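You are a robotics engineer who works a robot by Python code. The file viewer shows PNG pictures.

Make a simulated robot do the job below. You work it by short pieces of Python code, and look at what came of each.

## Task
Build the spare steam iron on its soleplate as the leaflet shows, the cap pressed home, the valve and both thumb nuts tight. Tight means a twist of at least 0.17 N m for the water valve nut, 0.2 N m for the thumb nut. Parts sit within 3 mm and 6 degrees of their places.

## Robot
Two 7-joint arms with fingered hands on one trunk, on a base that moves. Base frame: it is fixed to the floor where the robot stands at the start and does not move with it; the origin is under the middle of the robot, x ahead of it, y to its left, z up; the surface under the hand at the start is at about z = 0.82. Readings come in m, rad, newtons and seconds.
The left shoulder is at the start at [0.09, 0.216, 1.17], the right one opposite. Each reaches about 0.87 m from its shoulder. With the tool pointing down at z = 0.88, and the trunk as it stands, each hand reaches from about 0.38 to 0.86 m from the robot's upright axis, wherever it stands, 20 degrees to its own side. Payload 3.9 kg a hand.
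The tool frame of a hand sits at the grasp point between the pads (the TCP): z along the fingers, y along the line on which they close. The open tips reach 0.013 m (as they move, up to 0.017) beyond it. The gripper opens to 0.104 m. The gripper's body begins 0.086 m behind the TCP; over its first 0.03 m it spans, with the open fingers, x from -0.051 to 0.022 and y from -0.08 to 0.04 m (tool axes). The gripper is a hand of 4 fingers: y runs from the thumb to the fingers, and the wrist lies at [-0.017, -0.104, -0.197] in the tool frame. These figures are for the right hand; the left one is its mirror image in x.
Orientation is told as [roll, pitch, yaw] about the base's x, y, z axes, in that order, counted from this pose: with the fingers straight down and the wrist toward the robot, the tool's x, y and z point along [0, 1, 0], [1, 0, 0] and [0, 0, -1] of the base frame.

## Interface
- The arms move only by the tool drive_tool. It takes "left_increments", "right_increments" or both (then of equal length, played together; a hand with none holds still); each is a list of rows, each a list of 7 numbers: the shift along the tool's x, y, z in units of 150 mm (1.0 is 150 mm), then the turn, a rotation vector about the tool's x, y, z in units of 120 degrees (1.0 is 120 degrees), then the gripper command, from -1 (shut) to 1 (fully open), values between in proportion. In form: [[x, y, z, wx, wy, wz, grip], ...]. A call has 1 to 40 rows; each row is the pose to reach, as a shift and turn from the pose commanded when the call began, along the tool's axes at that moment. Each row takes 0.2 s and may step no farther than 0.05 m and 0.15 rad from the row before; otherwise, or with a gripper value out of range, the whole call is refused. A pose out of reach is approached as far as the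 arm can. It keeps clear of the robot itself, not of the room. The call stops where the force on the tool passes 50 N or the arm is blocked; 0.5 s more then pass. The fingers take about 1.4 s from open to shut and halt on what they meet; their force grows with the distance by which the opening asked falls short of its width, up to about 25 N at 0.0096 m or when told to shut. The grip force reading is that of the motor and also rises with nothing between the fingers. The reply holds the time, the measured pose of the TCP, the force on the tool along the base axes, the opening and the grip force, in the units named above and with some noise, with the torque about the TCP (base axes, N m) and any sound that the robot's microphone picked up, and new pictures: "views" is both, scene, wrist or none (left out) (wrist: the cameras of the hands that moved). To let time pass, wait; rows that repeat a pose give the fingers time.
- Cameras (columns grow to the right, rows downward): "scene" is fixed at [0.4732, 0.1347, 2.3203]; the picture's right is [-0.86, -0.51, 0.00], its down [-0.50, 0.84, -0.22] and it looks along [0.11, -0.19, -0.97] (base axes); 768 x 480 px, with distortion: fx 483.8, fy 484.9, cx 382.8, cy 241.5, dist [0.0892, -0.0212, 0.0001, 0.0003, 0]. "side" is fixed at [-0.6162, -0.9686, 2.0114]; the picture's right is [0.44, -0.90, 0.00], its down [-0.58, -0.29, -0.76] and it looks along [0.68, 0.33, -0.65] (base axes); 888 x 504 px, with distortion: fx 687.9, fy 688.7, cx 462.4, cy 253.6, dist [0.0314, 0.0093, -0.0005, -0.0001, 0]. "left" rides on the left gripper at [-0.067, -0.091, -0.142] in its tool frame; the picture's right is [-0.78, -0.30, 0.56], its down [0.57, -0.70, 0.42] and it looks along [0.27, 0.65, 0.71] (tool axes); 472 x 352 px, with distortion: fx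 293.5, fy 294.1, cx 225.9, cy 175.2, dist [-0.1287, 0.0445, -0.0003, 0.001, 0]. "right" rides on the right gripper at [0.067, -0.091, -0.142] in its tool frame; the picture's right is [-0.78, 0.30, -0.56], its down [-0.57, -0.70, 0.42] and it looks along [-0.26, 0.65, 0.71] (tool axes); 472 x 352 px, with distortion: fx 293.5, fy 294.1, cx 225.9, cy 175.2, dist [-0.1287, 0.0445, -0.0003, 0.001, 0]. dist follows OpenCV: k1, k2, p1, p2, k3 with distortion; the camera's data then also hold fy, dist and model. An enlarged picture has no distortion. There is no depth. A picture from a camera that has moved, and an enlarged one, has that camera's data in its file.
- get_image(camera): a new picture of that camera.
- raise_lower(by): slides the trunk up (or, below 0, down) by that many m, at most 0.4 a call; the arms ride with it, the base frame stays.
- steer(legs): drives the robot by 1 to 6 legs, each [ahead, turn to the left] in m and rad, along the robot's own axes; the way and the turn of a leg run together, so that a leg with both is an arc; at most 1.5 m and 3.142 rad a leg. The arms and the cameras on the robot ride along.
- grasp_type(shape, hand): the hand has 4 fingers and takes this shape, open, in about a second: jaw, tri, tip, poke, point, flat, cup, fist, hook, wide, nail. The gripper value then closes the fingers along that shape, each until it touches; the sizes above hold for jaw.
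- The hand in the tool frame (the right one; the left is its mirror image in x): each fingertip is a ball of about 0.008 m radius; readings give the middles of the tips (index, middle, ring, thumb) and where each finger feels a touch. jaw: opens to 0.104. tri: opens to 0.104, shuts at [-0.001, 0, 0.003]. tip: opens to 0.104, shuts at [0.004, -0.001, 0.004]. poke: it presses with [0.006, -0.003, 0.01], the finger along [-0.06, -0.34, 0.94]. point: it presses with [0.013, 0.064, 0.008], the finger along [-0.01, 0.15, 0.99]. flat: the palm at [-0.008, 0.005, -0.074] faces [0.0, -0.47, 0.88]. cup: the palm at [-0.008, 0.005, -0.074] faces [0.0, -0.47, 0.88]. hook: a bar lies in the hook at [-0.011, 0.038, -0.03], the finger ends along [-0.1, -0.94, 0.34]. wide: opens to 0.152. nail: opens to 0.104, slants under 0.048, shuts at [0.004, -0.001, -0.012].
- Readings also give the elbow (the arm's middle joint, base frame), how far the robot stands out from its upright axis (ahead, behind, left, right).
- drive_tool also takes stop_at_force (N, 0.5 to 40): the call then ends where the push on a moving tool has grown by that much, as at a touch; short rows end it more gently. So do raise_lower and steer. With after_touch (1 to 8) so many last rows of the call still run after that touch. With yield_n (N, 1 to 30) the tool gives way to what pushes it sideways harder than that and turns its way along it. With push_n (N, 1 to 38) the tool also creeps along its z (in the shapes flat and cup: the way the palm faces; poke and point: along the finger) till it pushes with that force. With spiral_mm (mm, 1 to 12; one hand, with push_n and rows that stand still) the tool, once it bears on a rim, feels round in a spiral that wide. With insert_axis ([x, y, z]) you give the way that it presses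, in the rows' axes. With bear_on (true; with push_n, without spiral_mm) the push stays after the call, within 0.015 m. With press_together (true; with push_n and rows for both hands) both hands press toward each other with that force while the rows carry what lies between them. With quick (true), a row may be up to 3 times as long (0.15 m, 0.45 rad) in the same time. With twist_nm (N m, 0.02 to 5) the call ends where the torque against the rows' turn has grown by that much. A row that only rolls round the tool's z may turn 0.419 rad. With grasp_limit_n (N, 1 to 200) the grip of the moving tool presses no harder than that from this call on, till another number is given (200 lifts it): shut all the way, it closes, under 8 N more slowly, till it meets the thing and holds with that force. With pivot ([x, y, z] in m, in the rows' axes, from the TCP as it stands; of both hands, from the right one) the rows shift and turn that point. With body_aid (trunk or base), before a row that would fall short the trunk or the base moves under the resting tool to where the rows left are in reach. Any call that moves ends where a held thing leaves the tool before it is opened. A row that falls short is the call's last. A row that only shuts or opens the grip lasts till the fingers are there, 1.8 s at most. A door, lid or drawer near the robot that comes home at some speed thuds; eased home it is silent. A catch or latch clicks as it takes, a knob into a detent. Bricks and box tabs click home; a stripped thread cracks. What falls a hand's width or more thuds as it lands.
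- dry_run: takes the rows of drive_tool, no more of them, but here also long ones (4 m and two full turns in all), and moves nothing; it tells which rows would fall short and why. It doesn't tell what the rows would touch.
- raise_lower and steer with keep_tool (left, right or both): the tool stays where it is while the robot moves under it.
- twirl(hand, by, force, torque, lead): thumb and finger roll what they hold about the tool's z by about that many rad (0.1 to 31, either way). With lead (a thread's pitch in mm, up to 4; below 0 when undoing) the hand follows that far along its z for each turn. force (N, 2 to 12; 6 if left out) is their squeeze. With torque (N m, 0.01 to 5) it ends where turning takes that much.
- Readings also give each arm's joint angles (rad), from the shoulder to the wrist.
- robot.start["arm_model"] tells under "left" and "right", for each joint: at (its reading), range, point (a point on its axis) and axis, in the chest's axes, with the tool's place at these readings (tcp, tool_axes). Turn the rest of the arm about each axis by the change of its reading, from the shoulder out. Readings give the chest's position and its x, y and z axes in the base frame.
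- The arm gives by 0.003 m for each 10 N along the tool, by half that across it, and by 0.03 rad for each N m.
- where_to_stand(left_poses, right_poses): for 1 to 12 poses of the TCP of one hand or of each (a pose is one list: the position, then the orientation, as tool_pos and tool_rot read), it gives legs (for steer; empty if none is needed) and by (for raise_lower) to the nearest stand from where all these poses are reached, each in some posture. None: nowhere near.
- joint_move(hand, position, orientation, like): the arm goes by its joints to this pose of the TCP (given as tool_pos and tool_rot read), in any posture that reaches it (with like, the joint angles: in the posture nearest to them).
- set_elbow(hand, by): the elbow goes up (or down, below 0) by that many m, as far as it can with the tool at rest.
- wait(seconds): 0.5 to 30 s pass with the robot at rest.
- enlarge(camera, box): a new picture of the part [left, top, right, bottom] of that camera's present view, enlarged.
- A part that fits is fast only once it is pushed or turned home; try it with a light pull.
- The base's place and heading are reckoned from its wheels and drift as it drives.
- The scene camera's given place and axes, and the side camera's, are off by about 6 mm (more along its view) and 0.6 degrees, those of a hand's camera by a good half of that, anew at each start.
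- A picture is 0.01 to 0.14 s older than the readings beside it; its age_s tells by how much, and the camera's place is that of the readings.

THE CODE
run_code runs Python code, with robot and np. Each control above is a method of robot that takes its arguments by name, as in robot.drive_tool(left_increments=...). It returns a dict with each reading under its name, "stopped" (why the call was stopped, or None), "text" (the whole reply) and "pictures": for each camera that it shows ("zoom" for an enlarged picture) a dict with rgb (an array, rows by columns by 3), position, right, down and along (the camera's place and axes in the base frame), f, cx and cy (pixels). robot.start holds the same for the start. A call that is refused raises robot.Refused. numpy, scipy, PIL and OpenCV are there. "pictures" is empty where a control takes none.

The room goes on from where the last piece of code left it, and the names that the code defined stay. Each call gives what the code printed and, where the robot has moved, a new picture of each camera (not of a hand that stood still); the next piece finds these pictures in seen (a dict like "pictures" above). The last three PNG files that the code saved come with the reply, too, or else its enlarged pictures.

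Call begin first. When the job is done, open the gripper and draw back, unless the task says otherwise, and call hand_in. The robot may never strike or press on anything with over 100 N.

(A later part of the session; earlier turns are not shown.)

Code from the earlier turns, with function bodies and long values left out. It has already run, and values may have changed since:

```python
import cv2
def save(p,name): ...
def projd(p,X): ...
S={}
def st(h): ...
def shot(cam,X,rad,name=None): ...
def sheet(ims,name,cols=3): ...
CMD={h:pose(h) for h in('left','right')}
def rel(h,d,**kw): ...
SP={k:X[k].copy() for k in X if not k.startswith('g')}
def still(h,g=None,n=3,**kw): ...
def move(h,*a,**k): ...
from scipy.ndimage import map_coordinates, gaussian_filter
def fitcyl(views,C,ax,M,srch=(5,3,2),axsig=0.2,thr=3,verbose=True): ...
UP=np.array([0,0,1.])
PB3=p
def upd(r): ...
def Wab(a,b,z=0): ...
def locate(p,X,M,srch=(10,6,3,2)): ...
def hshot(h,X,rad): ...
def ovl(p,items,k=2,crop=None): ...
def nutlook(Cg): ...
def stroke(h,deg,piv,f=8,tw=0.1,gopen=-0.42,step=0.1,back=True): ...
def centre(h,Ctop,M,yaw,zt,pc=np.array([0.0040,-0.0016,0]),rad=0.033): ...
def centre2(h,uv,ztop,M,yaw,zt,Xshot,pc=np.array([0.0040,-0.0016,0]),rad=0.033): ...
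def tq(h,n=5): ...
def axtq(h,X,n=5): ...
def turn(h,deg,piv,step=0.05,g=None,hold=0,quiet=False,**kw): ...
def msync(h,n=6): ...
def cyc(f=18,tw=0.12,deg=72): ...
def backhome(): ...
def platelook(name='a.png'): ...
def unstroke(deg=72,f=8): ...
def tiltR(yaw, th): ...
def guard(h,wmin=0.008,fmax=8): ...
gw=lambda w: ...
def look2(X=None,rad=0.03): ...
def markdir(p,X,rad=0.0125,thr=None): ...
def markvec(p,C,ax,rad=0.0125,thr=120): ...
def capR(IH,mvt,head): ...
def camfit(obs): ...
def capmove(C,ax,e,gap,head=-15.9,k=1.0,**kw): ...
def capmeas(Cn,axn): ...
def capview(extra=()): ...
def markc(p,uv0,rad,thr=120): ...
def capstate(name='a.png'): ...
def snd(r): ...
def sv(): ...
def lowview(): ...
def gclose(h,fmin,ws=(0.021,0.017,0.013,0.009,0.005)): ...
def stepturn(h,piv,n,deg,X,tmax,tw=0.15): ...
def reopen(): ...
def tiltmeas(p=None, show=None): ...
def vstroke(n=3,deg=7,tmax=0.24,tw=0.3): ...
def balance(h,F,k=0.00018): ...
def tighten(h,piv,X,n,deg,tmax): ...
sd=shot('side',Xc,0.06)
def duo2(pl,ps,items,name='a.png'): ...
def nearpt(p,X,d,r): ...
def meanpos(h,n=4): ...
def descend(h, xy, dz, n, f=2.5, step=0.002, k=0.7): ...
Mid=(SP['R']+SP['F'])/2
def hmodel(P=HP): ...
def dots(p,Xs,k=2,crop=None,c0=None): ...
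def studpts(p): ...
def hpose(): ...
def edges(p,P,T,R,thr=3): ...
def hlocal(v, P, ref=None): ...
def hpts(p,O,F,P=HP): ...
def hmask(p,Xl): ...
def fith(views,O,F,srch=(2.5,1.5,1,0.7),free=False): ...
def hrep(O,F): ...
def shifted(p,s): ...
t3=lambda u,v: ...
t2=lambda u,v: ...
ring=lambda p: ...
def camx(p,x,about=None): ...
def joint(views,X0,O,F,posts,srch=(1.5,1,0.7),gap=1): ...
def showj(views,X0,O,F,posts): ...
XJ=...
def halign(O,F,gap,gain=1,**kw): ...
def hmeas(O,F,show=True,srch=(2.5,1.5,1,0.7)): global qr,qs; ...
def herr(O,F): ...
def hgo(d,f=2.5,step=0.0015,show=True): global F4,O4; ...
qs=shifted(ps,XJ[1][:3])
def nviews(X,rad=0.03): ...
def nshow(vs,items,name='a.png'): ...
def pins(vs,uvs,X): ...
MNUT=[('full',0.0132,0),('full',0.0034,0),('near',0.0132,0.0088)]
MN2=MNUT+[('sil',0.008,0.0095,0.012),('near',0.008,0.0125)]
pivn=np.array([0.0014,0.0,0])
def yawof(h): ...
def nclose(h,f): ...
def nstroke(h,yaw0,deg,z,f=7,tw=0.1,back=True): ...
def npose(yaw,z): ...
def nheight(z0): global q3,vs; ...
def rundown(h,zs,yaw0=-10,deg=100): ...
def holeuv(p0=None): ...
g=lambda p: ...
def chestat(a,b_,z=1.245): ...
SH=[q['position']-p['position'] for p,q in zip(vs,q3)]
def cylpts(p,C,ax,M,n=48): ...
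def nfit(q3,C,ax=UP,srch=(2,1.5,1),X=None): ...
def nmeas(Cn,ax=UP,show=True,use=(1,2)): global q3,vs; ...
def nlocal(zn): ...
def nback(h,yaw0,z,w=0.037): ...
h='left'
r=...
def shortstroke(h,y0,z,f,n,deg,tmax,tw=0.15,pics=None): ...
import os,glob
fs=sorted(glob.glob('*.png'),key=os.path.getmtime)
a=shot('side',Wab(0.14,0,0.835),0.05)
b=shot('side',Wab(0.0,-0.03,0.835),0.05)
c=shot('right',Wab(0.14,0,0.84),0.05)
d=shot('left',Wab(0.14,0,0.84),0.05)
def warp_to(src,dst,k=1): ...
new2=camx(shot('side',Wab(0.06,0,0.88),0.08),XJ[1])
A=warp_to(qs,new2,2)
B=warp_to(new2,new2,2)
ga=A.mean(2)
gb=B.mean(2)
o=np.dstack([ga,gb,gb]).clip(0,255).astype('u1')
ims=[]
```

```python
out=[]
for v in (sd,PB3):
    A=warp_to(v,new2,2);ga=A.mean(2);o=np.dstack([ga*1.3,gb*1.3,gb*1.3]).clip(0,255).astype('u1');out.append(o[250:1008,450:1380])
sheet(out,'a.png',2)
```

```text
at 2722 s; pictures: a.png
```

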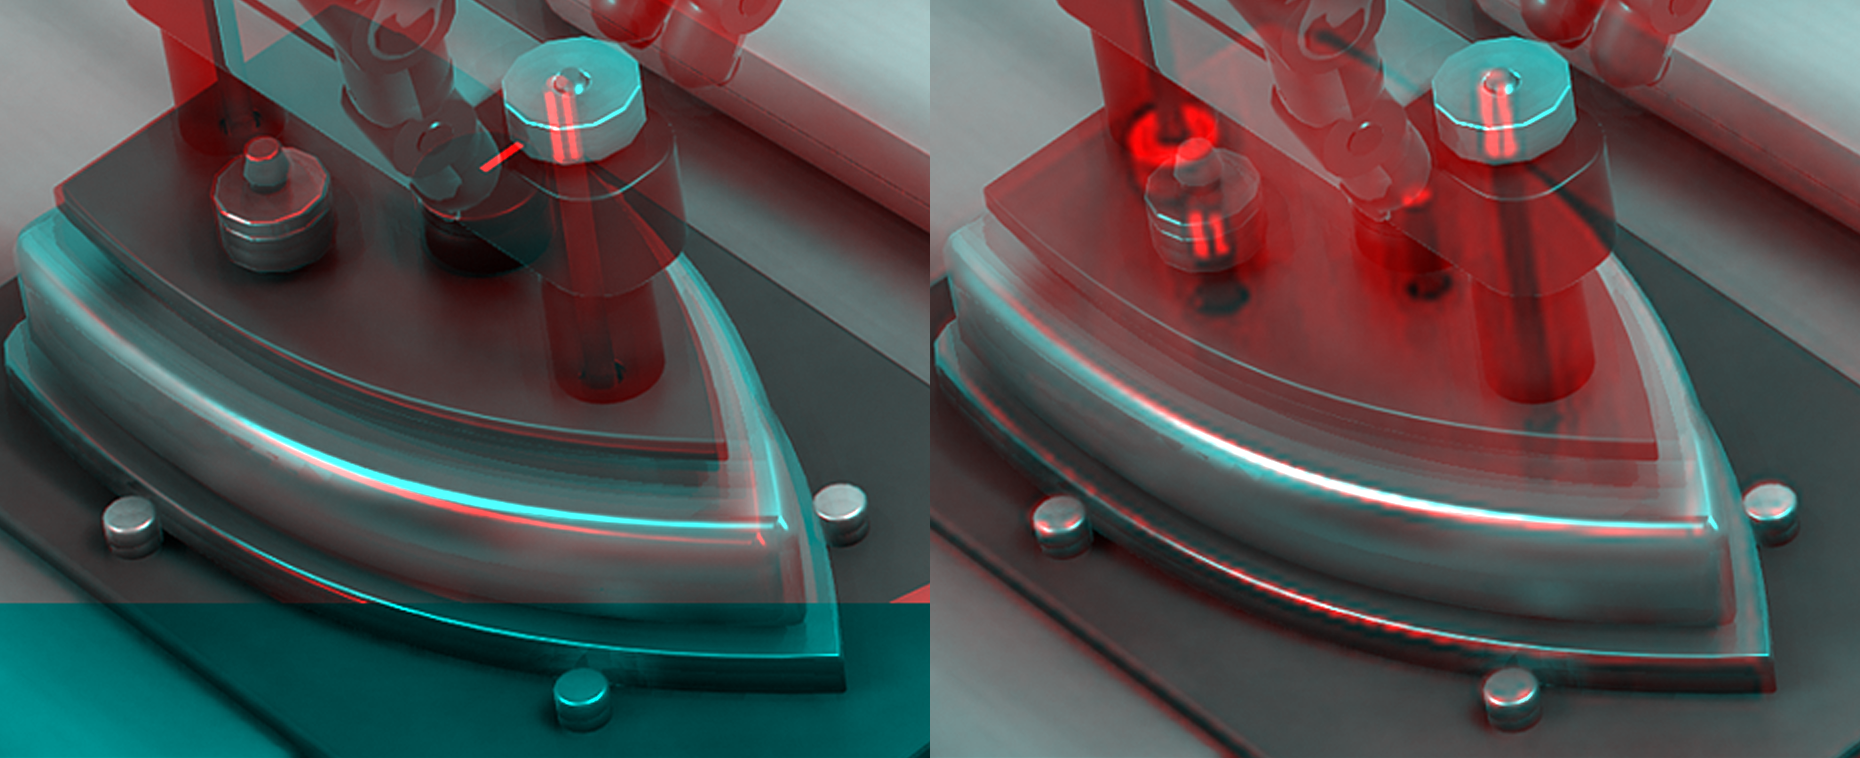

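```python
Cn=np.array([0.3265,-0.2015,0.955]);vs=nviews(Cn-[0,0,0.006],0.02);q3=[shifted(p,s) for p,s in zip(vs,SH)]
C,ax=fitcyl(q3[1:],Cn,UP,MNUT,srch=(3,2,1.5,1,0.7),axsig=0.0001)
Xl=locate(vs[0],np.array([0.330,-0.200,C[2]]),MNUT,srch=(3,2,1));print(Xl, CMD[h][1].T@(Xl-CMD[h][0]))
sheet([ovl(vs[0],[(Xl,UP,MN2)],2,(630,700)),ovl(q3[1],[(C,UP,MN2)],3,(630,700)),ovl(q3[2],[(C,UP,MN2)],2,(630,700))],'a.png',3)
print(MNUT,MN2)
```

```text
fit C [ 0.3274 -0.2011  0.9549] tilt xy deg [-0. -0.] med res px 0.32
[ 0.3303 -0.2008  0.9549] [0.0017 0.0037 0.0026]
[('full', 0.0132, 0), ('full', 0.0034, 0), ('near', 0.0132, 0.0088)] [('full', 0.0132, 0), ('full', 0.0034, 0), ('near', 0.0132, 0.0088), ('sil', 0.008, 0.0095, 0.012), ('near', 0.008, 0.0125)]
at 2722 s; pictures: a.png
```

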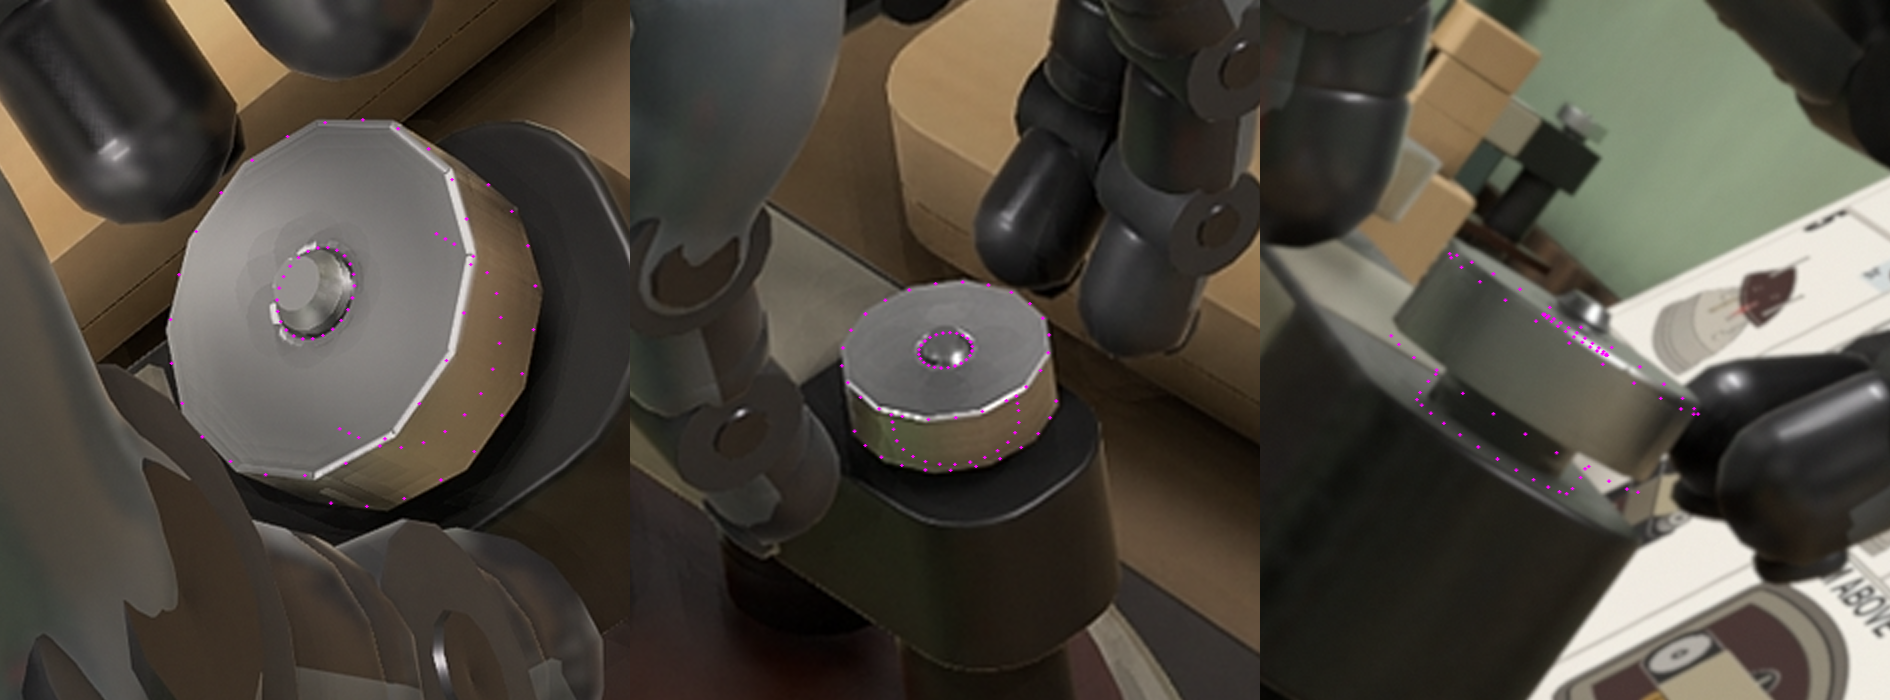

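```python
XS=np.array([0.3274,-0.2011,0.9585]);XH=np.array([0.3300,-0.2007,0]);SP['F']=XS.copy()
def nloc2(zn,show=True):
    p=hshot(h,np.r_[XS[:2],zn],0.025);best=None
    g=cv2.GaussianBlur(p['rgb'].astype('f4').mean(2),(0,0),1.0);gx=cv2.Sobel(g,5,1,0);gy=cv2.Sobel(g,5,0,1)
    th=np.linspace(0,2*np.pi,48,endpoint=False);u=np.c_[np.cos(th),np.sin(th),0*th]
    for dx in np.arange(-6,6.1,0.3):
        for dy in np.arange(-6,6.1,0.3):
            Xc=np.r_[XH[0]+dx/1e3,XH[1]+dy/1e3,zn];sc=0
            for r,wt in((0.0132,1),(0.0034,0.7)):
                uv=projd(p,Xc+r*u);n=uv-uv.mean(0);n/=np.linalg.norm(n,axis=1)[:,None]
                v=abs(map_coordinates(gx,[uv[:,1],uv[:,0]],order=1)*n[:,0]+map_coordinates(gy,[uv[:,1],uv[:,0]],order=1)*n[:,1]);sc+=wt*np.minimum(v,60).mean()
            if best is None or sc>best[0]:best=(sc,Xc)
    X=locate(p,best[1],MNUT,srch=(1,0.7))
    print('nut in hand frame',X.round(4),'in tool',(CMD[h][1].T@(X-CMD[h][0])*1000).round(2),'score %.0f'%best[0])
    if show:save(ovl(p,[(X,UP,MN2)],2),'a.png')
    return X,p
nback(h,0,0.9565)
X,p=nloc2(0.9549)
st(h)
```

```text
nut in hand frame [ 0.3307 -0.1993  0.9549] in tool [2.82 0.68 1.6 ] score 81
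left pos [ 0.3297 -0.201   0.9574] rpy [-0.23  0.06 -0.2 ] F [0.3, 0.9, 0.1] T [-0.02, 0.02, 0.01] w 0.038 gf 0.0 stop None
at 2724 s; pictures: scene, left, side, a.png
```

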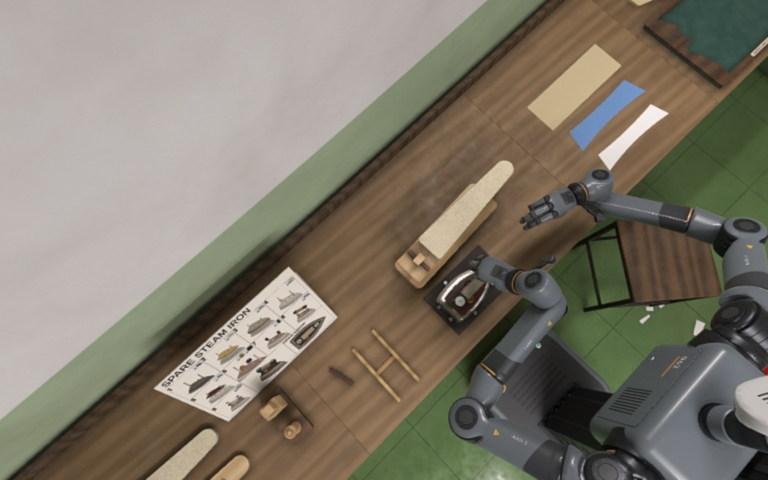

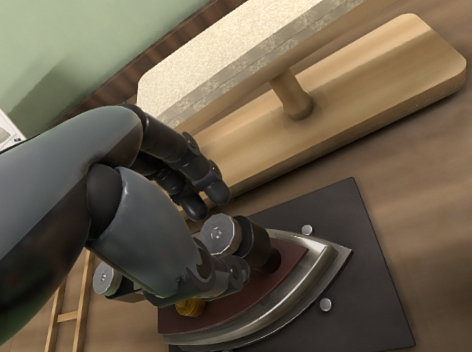

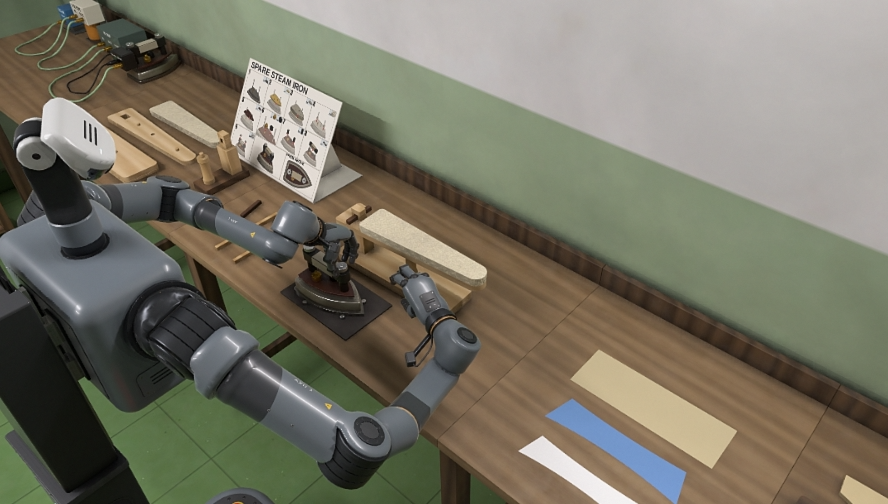

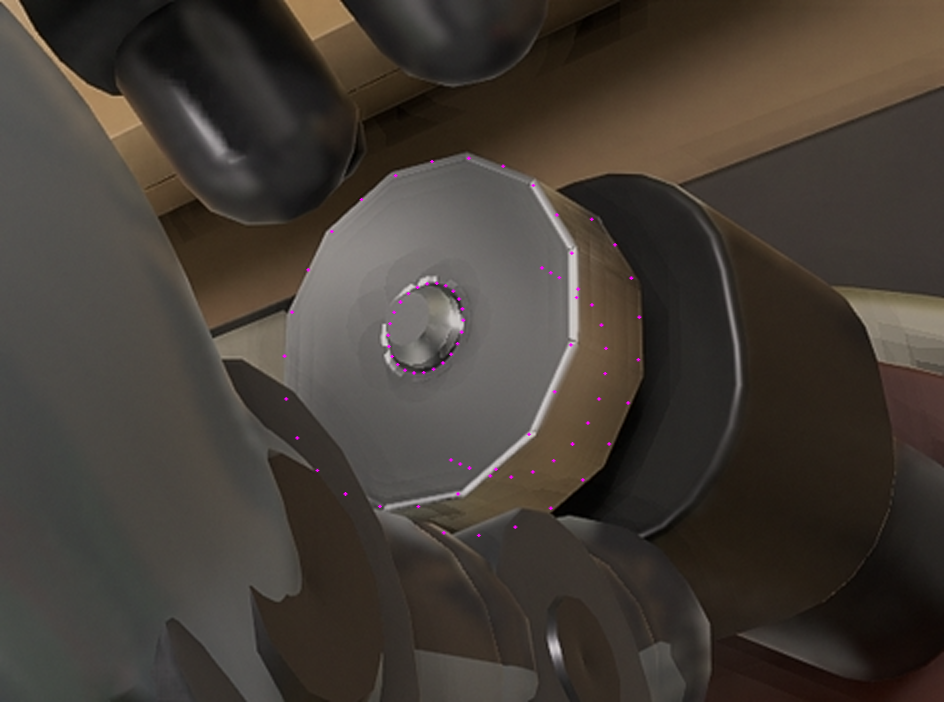

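```python
XH=np.array([0.3305,-0.1997,0])
move(h,*npose(0,0.9545),stop_at_force=4);st(h)
X,p=nloc2(0.9549,show=False)
def logclose(h,ws,fmax=30,wmin=0.013):
    for w in ws:
        still(h,g=gw(w),n=3,grasp_limit_n=200);t=S.get(h+'_touch');tp=np.array(S[h+'_fingertips'])
        print('cmd',w,'w',S[h+'_grip_width'],'gf',S[h+'_finger_force'],'Ftool',(CMD[h][1].T@np.array(S[h+'_ft_force'])).round(1),'\n    tips',(tp[[0,1,3]]*1000).round(1).tolist(),'touch',None if t is None else [None if x is None else (np.array(x)*1000).round(1).tolist() for x in t])
        if S[h+'_finger_force']>fmax or S[h+'_grip_width']<wmin:break
logclose(h,(0.028,0.024,0.0205,0.017,0.0135))
pr=hshot('right',np.r_[XS[:2],0.95],0.022);pl=hshot('left',np.r_[XS[:2],0.95],0.025)
sheet([cv2.resize(q['rgb'],None,fx=2,fy=2,interpolation=cv2.INTER_CUBIC) for q in(pl,pr)],'a.png',2)
```

```text
left pos [ 0.3304 -0.2004  0.9543] rpy [ 0.   -0.06 -0.26] F [0.1, 0.1, -0.7] T [-0.01, 0.0, 0.02] w 0.038 gf 0.1 stop None
nut in hand frame [ 0.3305 -0.199   0.9549] in tool [ 2.06  0.01 -0.4 ] score 84
cmd 0.028 w 0.0272 gf 0.0 Ftool [-0.1  0.2 -1.2] 
    tips [[-8.8, 21.8, 3.7], [11.6, 21.3, 4.3], [0.4, -22.8, 3.0]] touch None
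cmd 0.024 w 0.0243 gf 0.1 Ftool [-0.6  0.3 -0.1] 
    tips [[-9.0, 20.2, 3.8], [10.3, 20.3, 4.1], [0.3, -21.0, 3.4]] touch [None, None, None, [-0.4, -13.8, 2.7]]
cmd 0.0205 w 0.0201 gf 2.9 Ftool [ 1.6 -7.1 -9.5] 
    tips [[-8.0, 15.8, 4.5], [11.2, 17.1, 2.0], [-0.4, -17.4, 1.4]] touch None
cmd 0.017 w 0.0155 gf 1.1 Ftool [  3.1  -7.7 -11.5] 
    tips [[-7.4, 15.6, 3.4], [10.6, 13.9, 3.3], [0.3, -16.8, 3.0]] touch None
cmd 0.0135 w 0.0131 gf 0.1 Ftool [ 2.4 -0.9 -5.6] 
    tips [[-8.0, 16.8, 4.4], [11.3, 15.1, 3.6], [0.4, -18.9, 4.7]] touch None
at 2732 s; pictures: scene, left, side, a.png
```

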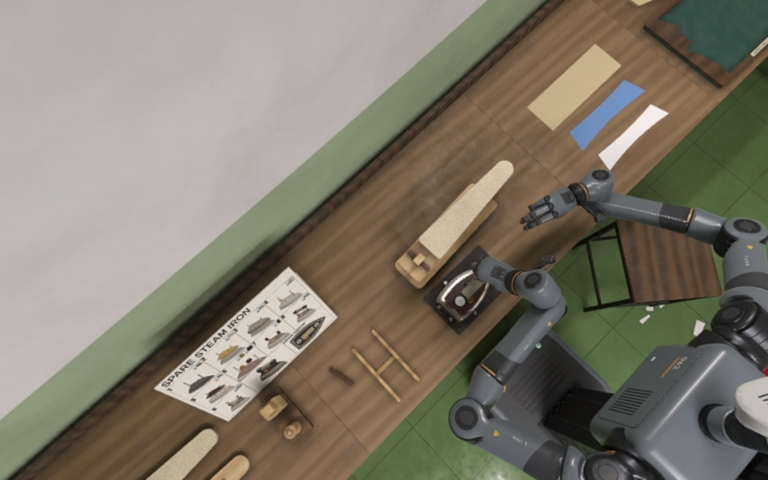

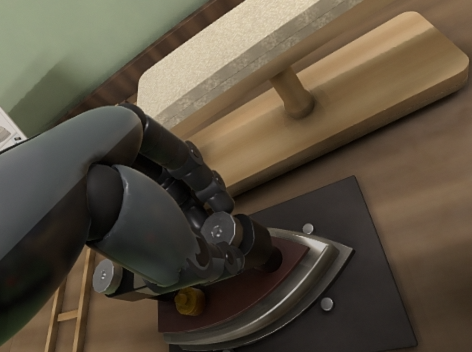

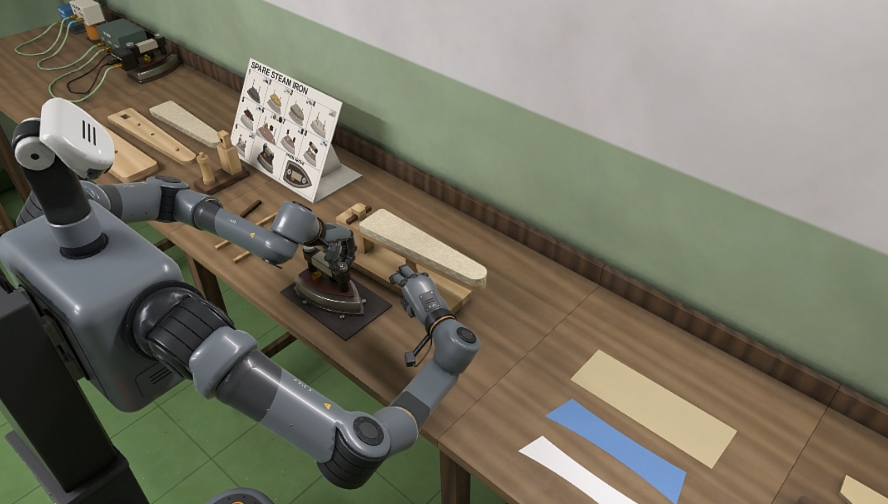

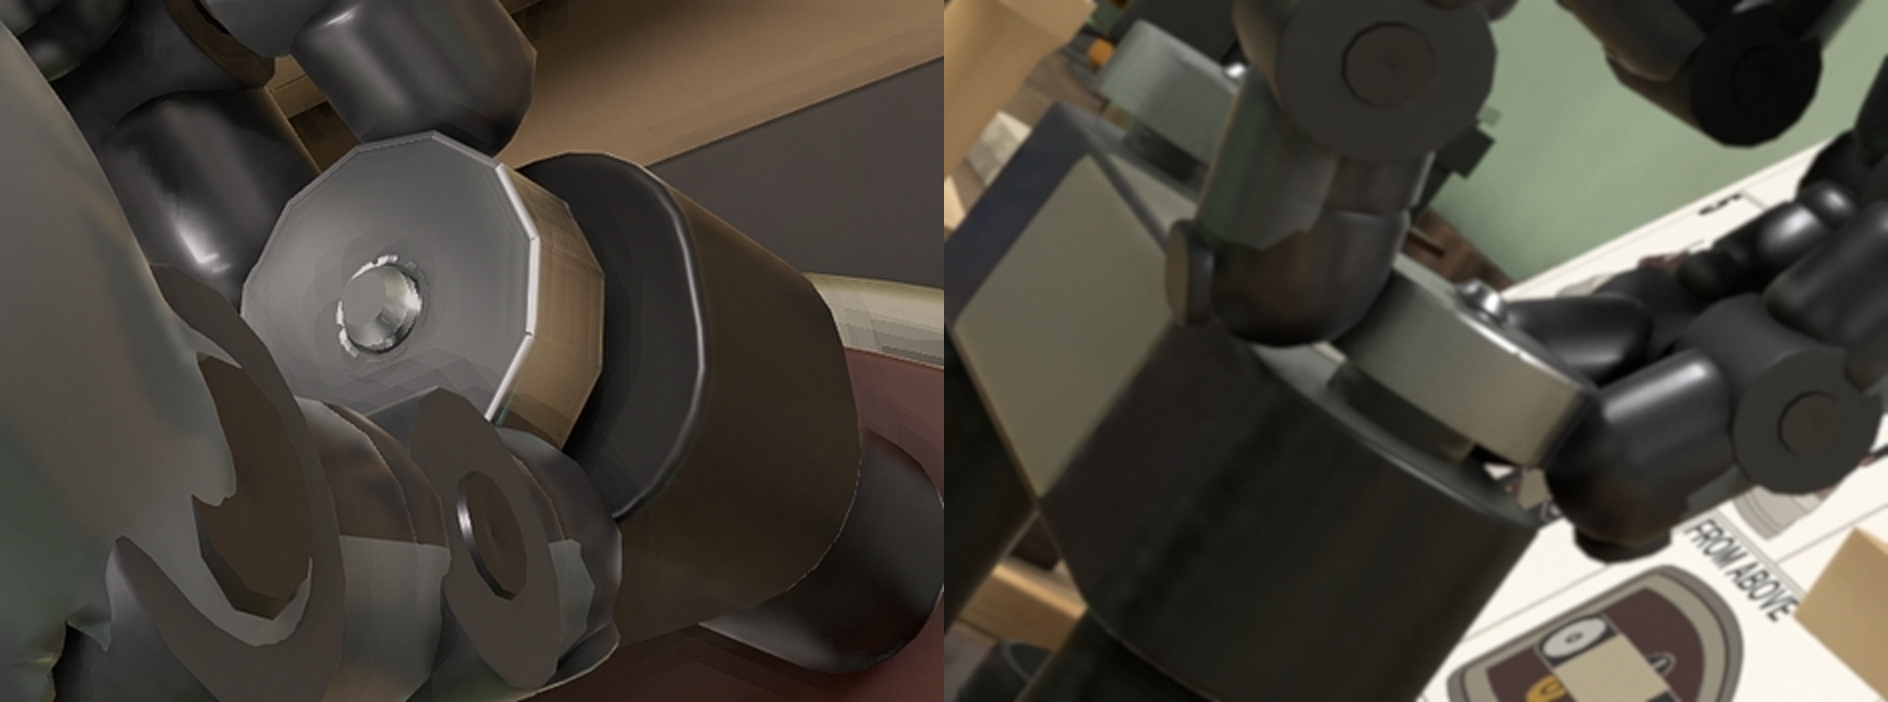

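```python
def rd(h,n=4):
    for i in range(n):
        r=upd(robot.wait(seconds=0.5));t=S.get(h+'_touch');tp=np.array(S[h+'_fingertips'])
        print('w',S[h+'_grip_width'],'gf',S[h+'_finger_force'],'Ftool',(CMD[h][1].T@np.array(S[h+'_ft_force'])).round(1),'T',S[h+'_ft_torque'],'z',round(S[h+'_tool_pos'][2],4),snd(r),'\n    tips',(tp[[0,1,3]]*1000).round(1).tolist(),'touch',None if t is None else [None if x is None else (np.array(x)*1000).round(1).tolist() for x in t])
    return r
r=rd(h,5);print(r['text'])
```

```text
Traceback (most recent call last):
  File "code354", line 6, in <module>
    r=rd(h,5);print(r['text'])
  File "code354", line 4, in rd
    print('w',S[h+'_grip_width'],'gf',S[h+'_finger_force'],'Ftool',(CMD[h][1].T@np.array(S[h+'_ft_force'])).round(1),'T',S[h+'_ft_torque'],'z',round(S[h+'_tool_pos'][2],4),snd(r),'\n    tips',(tp[[0,1,3]]*1000).round(1).tolist(),'touch',None if t is None else [None if x is None else (np.array(x)*1000).round(1).tolist() for x in t])
                                                                                                                         ~^^^^^^^^^^^^^^^^
KeyError: 'left_ft_torque'
at 2733 s; pictures: scene, side
```

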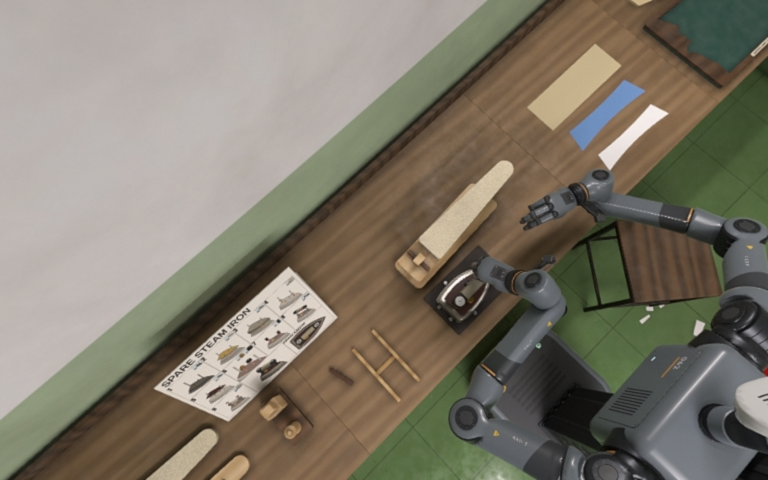

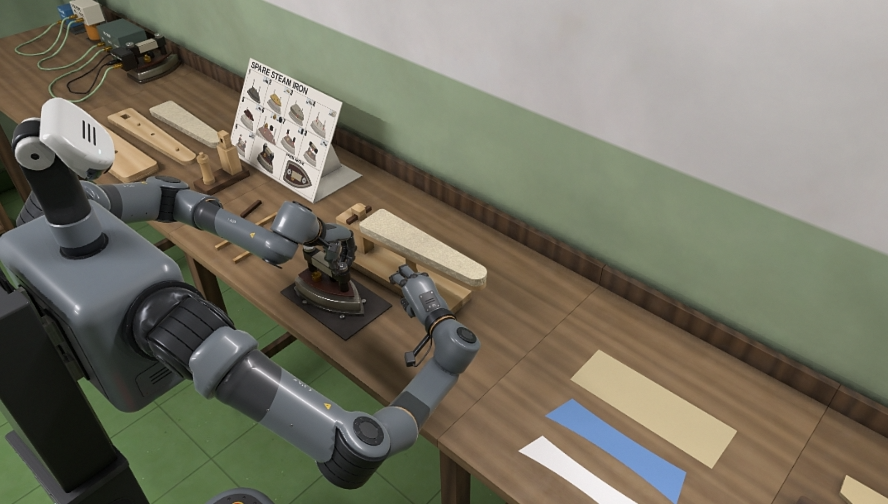

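```python
print([k for k in S if k.startswith('left')])
def rd(h,n=4):
    for i in range(n):
        r=upd(robot.wait(seconds=0.5));t=S.get(h+'_touch');tp=np.array(S[h+'_fingertips'])
        print('w',S[h+'_grip_width'],'gf',S[h+'_finger_force'],'Ftool',(CMD[h][1].T@np.array(S[h+'_ft_force'])).round(1),'z',round(S[h+'_tool_pos'][2],4),snd(r),'\n    tips',(tp[[0,1,3]]*1000).round(1).tolist(),'touch',None if t is None else [None if x is None else (np.array(x)*1000).round(1).tolist() for x in t])
    return r
r=rd(h,4);print(r['text'])
```

```text
['left_tool_pos', 'left_tool_rot', 'left_ft_force', 'left_torque', 'left_grip_width', 'left_finger_force', 'left_shape', 'left_fingertips', 'left_joint angles', 'left_elbow', 'left_mean force', "left joints allow a turn about the tool's z of", 'left_still pressing with']
w 0.0132 gf 0.2 Ftool [ 1.6 -0.8 -2.5] z 0.9561 [] 
    tips [[-8.6, 18.1, 4.7], [11.3, 15.1, 3.6], [0.4, -18.9, 4.7]] touch None
w 0.0132 gf 0.1 Ftool [ 0.5 -1.  -2.1] z 0.9561 [] 
    tips [[-8.6, 18.1, 4.7], [11.3, 15.1, 3.6], [0.4, -18.9, 4.7]] touch None
w 0.0132 gf 0.0 Ftool [ 1.  -0.6 -2.7] z 0.9561 [] 
    tips [[-8.6, 18.1, 4.7], [11.3, 15.1, 3.6], [0.4, -18.9, 4.7]] touch None
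w 0.0132 gf 0.1 Ftool [ 2.5 -2.  -5.4] z 0.9561 [] 
    tips [[-8.6, 18.1, 4.7], [11.3, 15.1, 3.6], [0.4, -18.9, 4.7]] touch None
time: 2737.1
left_tool_pos: [0.3088, -0.2282, 0.9561]
left_tool_rot: [-0.001, -0.001, -0.057]
left_ft_force: [-2.0, 2.5, 5.4]
left_mean force: [-0.4, 1.34, 3.64]
left_torque: [0.03, 0.03, 0.09]
left_grip_width: 0.0132
left_finger_force: 0.1
left_shape: tri
left_fingertips: [[-0.0086, 0.0181, 0.0047], [0.0113, 0.0151, 0.0036], [0.0297, -0.0073, -0.0537], [0.0004, -0.0189, 0.0047]]
left_joint angles: [0.915, 0.579, -1.196, 2.0, 0.41, -1.733, 1.665]
left_elbow: [0.212, 0.1399, 1.1021]
right_tool_pos: [0.2674, -0.4036, 0.977]
right_tool_rot: [-0.006, -0.981, 0.926]
right_ft_force: [1.3, -0.4, 0.5]
right_mean force: [0.34, 0.24, 0.34]
right_torque: [0.01, -0.01, -0.02]
right_grip_width: 0.0333
right_finger_force: 0.0
right_shape: tri
right_fingertips: [[0.0089, 0.0256, 0.0042], [-0.0117, 0.0252, 0.0035], [-0.0295, -0.0064, -0.0545], [0.0003, -0.0267, 0.0028]]
right_joint angles: [0.257, 1.082, -0.719, 1.517, -0.091, 0.965, 1.004]
right_elbow: [-0.1852, -0.5615, 1.1025]
trunk travel left (down, up): [-0.692, 0.248]
robot x, y, heading: [-0.1936, -0.0735, -0.304]
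stands out: [0.576, 0.235, 0.381, 0.537]
chest position: [-0.191, -0.0704, 1.2389]
chest axes: [[0.9544, -0.2986, 0.0005], [0.2986, 0.9544, -0.0001], [-0.0004, 0.0003, 1.0]]
at 2737 s; pictures: scene, side
```

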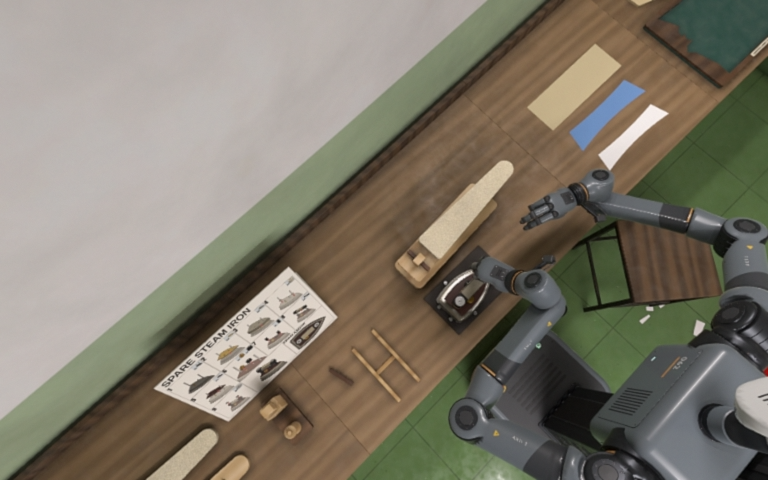

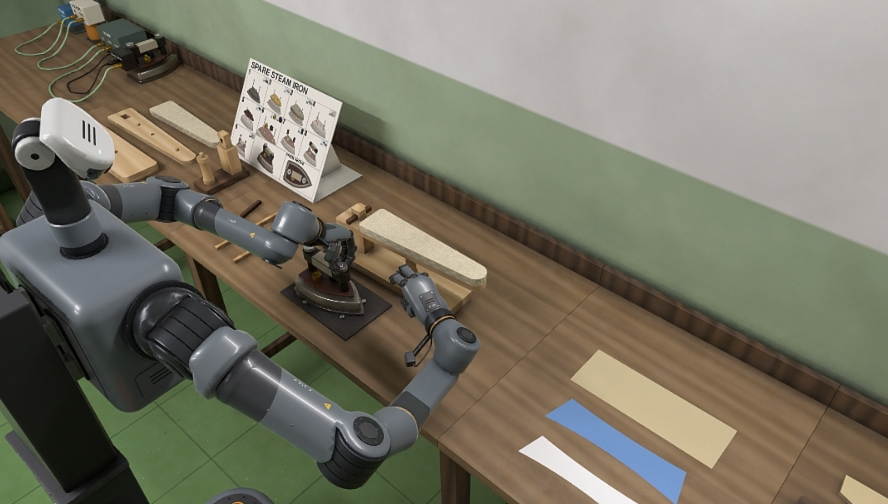

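```python
still(h,g=gw(0.037),n=3);st(h)
rel(h,[0,0,0.003])
nback(h,-12,0.9568);st(h)
X,p=nloc2(0.9549,show=False)
logclose(h,(0.028,0.024,0.0205,0.017,0.0135),wmin=0.010)
pr=hshot('right',np.r_[XS[:2],0.95],0.022);pl=hshot('left',np.r_[XS[:2],0.95],0.025)
sheet([cv2.resize(q['rgb'],None,fx=2,fy=2,interpolation=cv2.INTER_CUBIC) for q in(pl,pr)],'a.png',2)
```

```text
left pos [ 0.3296 -0.2014  0.9557] rpy [-0.11  0.   -0.37] F [0.4, -0.7, 0.8] T [0.0, 0.05, 0.0] w 0.0359 gf 0.0 stop None
left pos [ 0.3297 -0.2018  0.9564] rpy [  0.17   0.   -11.72] F [0.1, 0.4, -0.1] T [0.03, 0.01, 0.0] w 0.0359 gf 0.0 stop None
nut in hand frame [ 0.3311 -0.1993  0.9549] in tool [1.91 0.52 1.9 ] score 87
cmd 0.028 w 0.0278 gf 0.1 Ftool [-0.2 -0.1  0.4] 
    tips [[-9.3, 21.5, 4.3], [10.8, 21.6, 4.6], [0.8, -23.6, 2.7]] touch None
cmd 0.024 w 0.0252 gf 0.1 Ftool [-0.9 -0.9  0.4] 
    tips [[-8.7, 20.3, 3.7], [10.5, 19.6, 4.4], [0.5, -20.9, 3.4]] touch None
cmd 0.0205 w 0.0205 gf 4.8 Ftool [-0.1 -2.8 -1.3] 
    tips [[-8.2, 17.5, 3.6], [10.9, 17.1, 3.7], [-0.1, -18.5, 2.9]] touch [[-3.4, 11.7, 3.9], [7.5, 11.7, 4.3], None, [1.2, -11.6, 2.7]]
cmd 0.017 w 0.0205 gf 9.3 Ftool [ 0.2 -2.8 -0.1] 
    tips [[-7.8, 15.7, 3.2], [10.9, 17.5, 2.9], [-0.2, -18.0, 2.9]] touch [[-5.3, 10.5, 2.2], [8.1, 12.1, 3.1], None, [1.0, -11.7, 2.6]]
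cmd 0.0135 w 0.0189 gf 15.8 Ftool [ 1.  -3.6 -0.1] 
    tips [[-7.8, 15.7, 3.2], [10.9, 17.5, 2.9], [0.3, -18.2, 1.8]] touch [[-4.8, 10.6, 3.5], [8.4, 12.1, 3.1], None, [1.2, -11.6, 2.3]]
at 2747 s; pictures: scene, left, side, a.png
```

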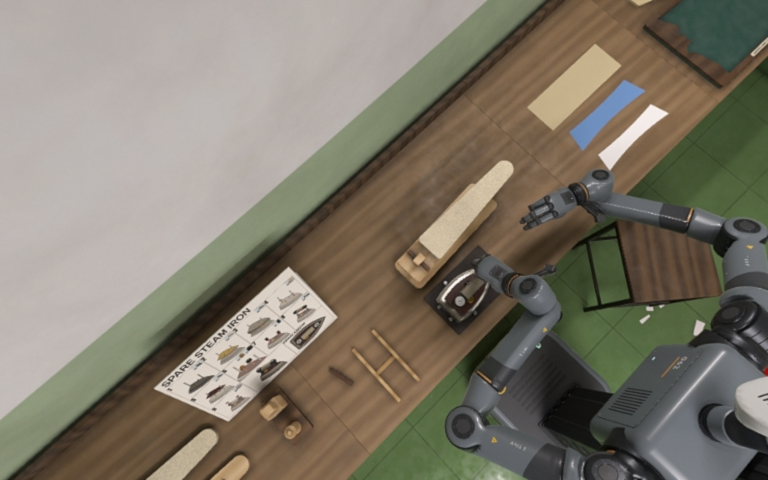

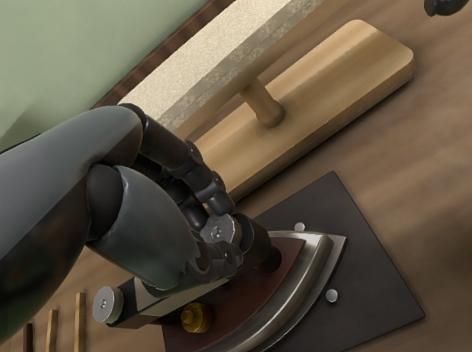

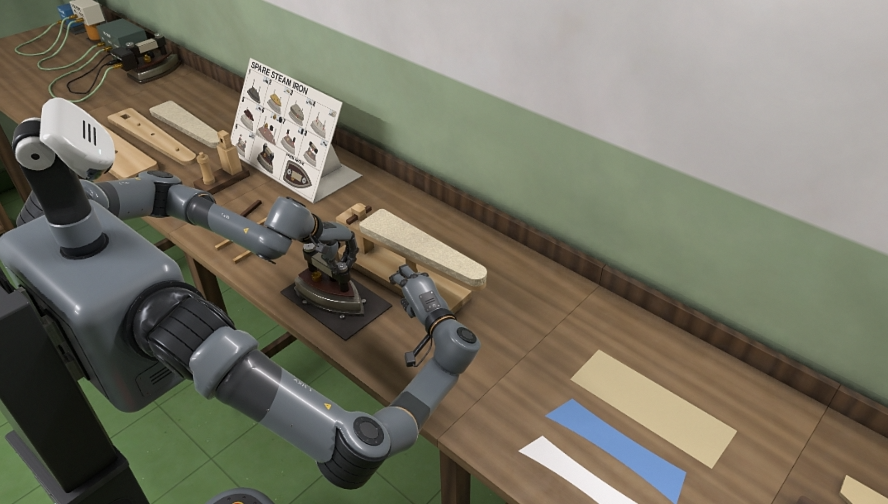

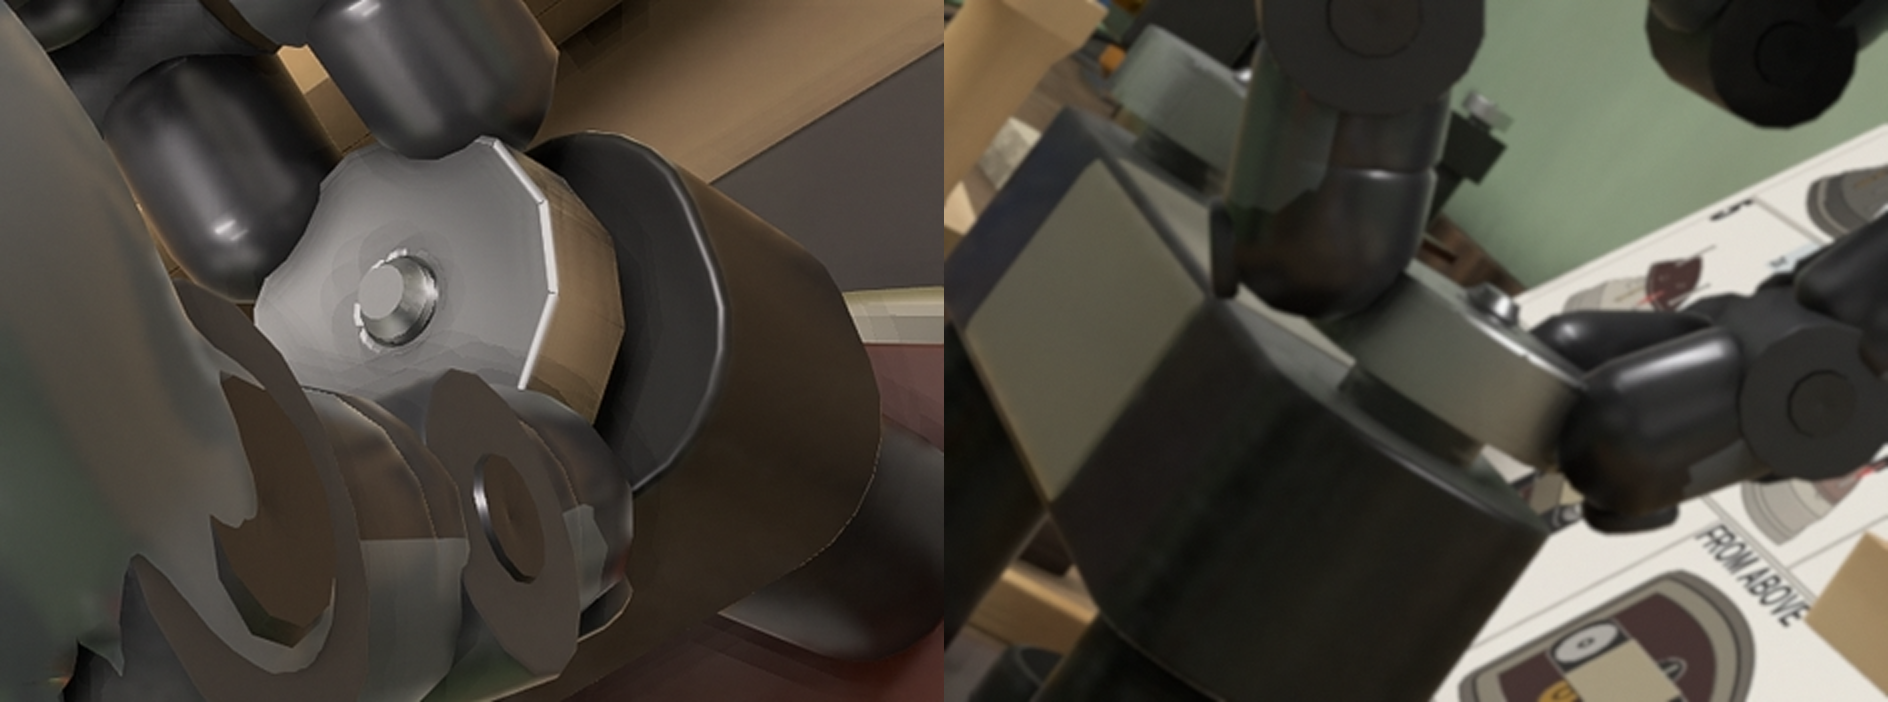

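```python
def tight2(h,n,deg,tmax,fzmax=5):
    out=[]
    for i in range(n):
        r=turn(h,deg,pivn,step=0.025,twist_nm=0.4,quiet=True);s_=snd(r)
        if s_:print(s_)
        T,F=tq(h,5);r_=-(CMD[h][1]@pivn);t=T[2]+r_[0]*F[1]-r_[1]*F[0];out.append(round(t,3));tc=S.get(h+'_touch')
        print('  yaw %.1f'%yawof(h),'t %.3f'%t,'Ftool',(CMD[h][1].T@F).round(1),'w',S[h+'_grip_width'],'gf',S[h+'_finger_force'],'touch',None if tc is None else [None if x is None else (np.array(x)*1000).round(0).astype(int).tolist() for x in tc])
        if r['stopped'] or t>tmax or tc is None or abs(F[2])>fzmax or S[h+'_grip_width']<0.012 or S[h+'_finger_force']<6:break
        balance(h,F)
    return out
T,F=tq(h,4);balance(h,F);T,F=tq(h,4);print(T.round(3),F.round(1))
print(tight2(h,8,4,0.29))
```

```text
[-0.025 -0.008  0.005] [-2.9  1.   0.2]
  yaw -15.6 t 0.055 Ftool [ 0.1 -1.   0. ] w 0.0189 gf 15.0 touch [[-5, 11, 3], [9, 12, 4], None, [0, -12, 3]]
  yaw -19.9 t 0.113 Ftool [-1.2 -2.  -0.1] w 0.0189 gf 14.7 touch [[-5, 11, 4], [10, 11, 3], None, [1, -12, 3]]
  yaw -23.8 t 0.135 Ftool [-2.5 -2.2 -0.2] w 0.0179 gf 11.1 touch [[-5, 11, 4], [10, 12, 4], None, [2, -12, 3]]
  yaw -27.9 t 0.159 Ftool [-1.7 -1.9 -0. ] w 0.0179 gf 11.5 touch [[-6, 11, 4], [9, 13, 4], None, [2, -13, 2]]
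  yaw -31.6 t 0.161 Ftool [-1.1 -2.5  0. ] w 0.0179 gf 11.3 touch [[-5, 11, 4], [9, 12, 4], None, [2, -12, 3]]
  yaw -35.8 t 0.191 Ftool [-1.9 -1.9 -0.2] w 0.0179 gf 11.1 touch [[-6, 11, 4], [9, 12, 4], None, [2, -12, 3]]
  yaw -39.6 t 0.172 Ftool [-1.   0.   0.2] w 0.0182 gf 13.3 touch [[-5, 12, 3], [9, 13, 4], None, [2, -11, 3]]
  yaw -43.5 t 0.171 Ftool [-1.6 -0.9 -0.1] w 0.0191 gf 14.6 touch [[-4, 11, 4], [9, 13, 4], None, [2, -12, 3]]
[np.float64(0.055), np.float64(0.113), np.float64(0.135), np.float64(0.159), np.float64(0.161), np.float64(0.191), np.float64(0.172), np.float64(0.171)]
at 2774 s; pictures: scene, left, side
```

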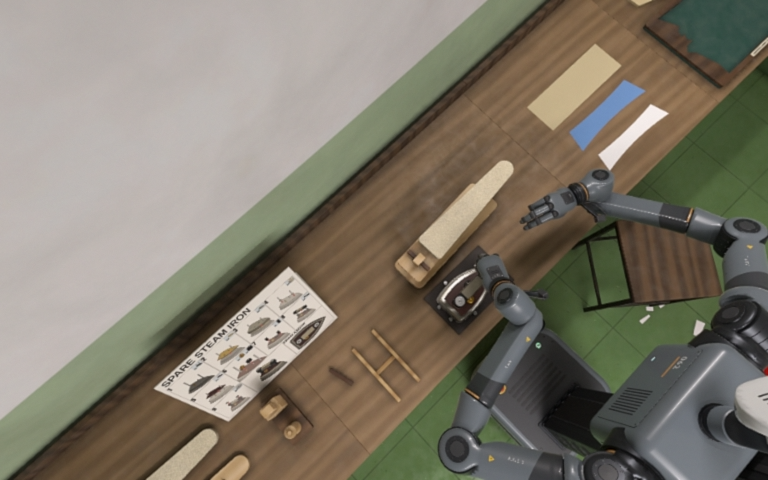

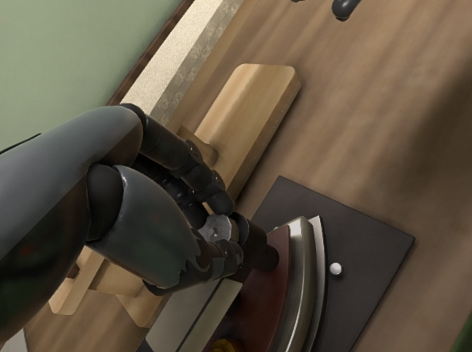

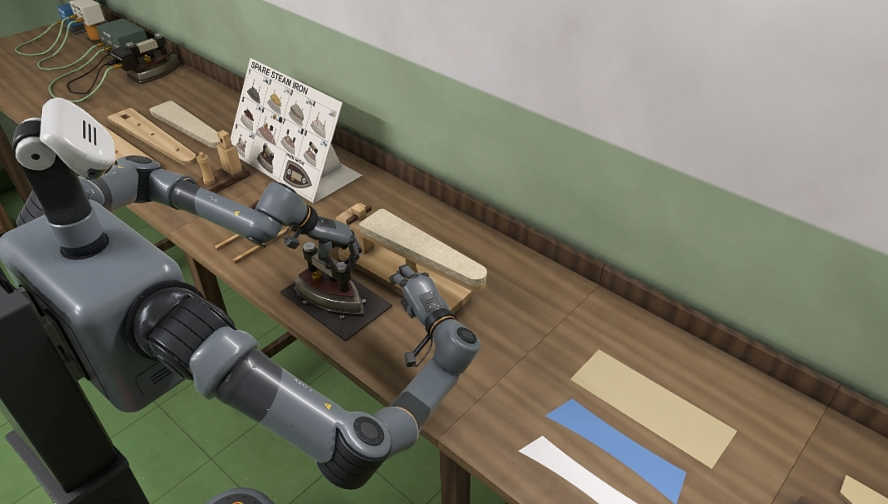

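```python
def nang(p,C,verbose=True):
    g=cv2.GaussianBlur(p['rgb'].astype('f4').mean(2),(0,0),0.9);gx=cv2.Sobel(g,5,1,0);gy=cv2.Sobel(g,5,0,1)
    th=np.radians(np.arange(0,360,1.5));u=np.c_[np.cos(th),np.sin(th),0*th];rs=np.arange(0.0120,0.0142,0.00002)
    pts=C+rs[None,:,None]*u[:,None,:];uv=projd(p,pts.reshape(-1,3)).reshape(len(th),len(rs),2)
    v=map_coordinates(g,[uv[...,1],uv[...,0]],order=1);d=np.abs(np.gradient(v,axis=1))
    best=[]
    for ph in np.arange(0,30,0.25):
        a=np.radians((np.degrees(th)-ph)%30-15);b=None
        for R0 in np.arange(0.0127,0.0134,0.00005):
          for ex in(-1e-4,0,1e-4):
           for ey in(-1e-4,0,1e-4):
            r=R0/np.cos(a)+ex*u[:,0]+ey*u[:,1];k=np.clip(np.round((r-rs[0])/0.00002).astype(int),0,len(rs)-1);s=np.sqrt(d[np.arange(len(th)),k]).mean()
            if b is None or s>b:b=s
        best.append(b)
    best=np.array(best);ph=0.25*best.argmax()
    if verbose:print('corner phase %.1f (contrast %.2f)'%(ph,best.max()/np.median(best)))
    return ph
print('before:');Xb=locate(pl,np.array([0.3311,-0.1993,0.9549]),MNUT,srch=(1.5,1,0.7));nang(p,X);nang(pl,Xb)
pl2=hshot('left',np.r_[XS[:2],0.95],0.025)
nback(h,-12,0.9568);st(h)
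X,p2=nloc2(0.9549,show=False);nang(p2,X)
sheet([p,pl,pl2,p2],'a.png',4)
```

```text
before:
corner phase 18.5 (contrast 1.26)
corner phase 18.8 (contrast 1.15)
left pos [ 0.3304 -0.2007  0.9575] rpy [  0.    -0.06 -12.  ] F [0.4, 0.0, 0.2] T [-0.01, 0.02, 0.01] w 0.037 gf 0.1 stop None
nut in hand frame [ 0.3311 -0.1993  0.9549] in tool [1.94 0.47 1.9 ] score 87
corner phase 5.2 (contrast 1.29)
at 2777 s; pictures: scene, left, side, a.png
```

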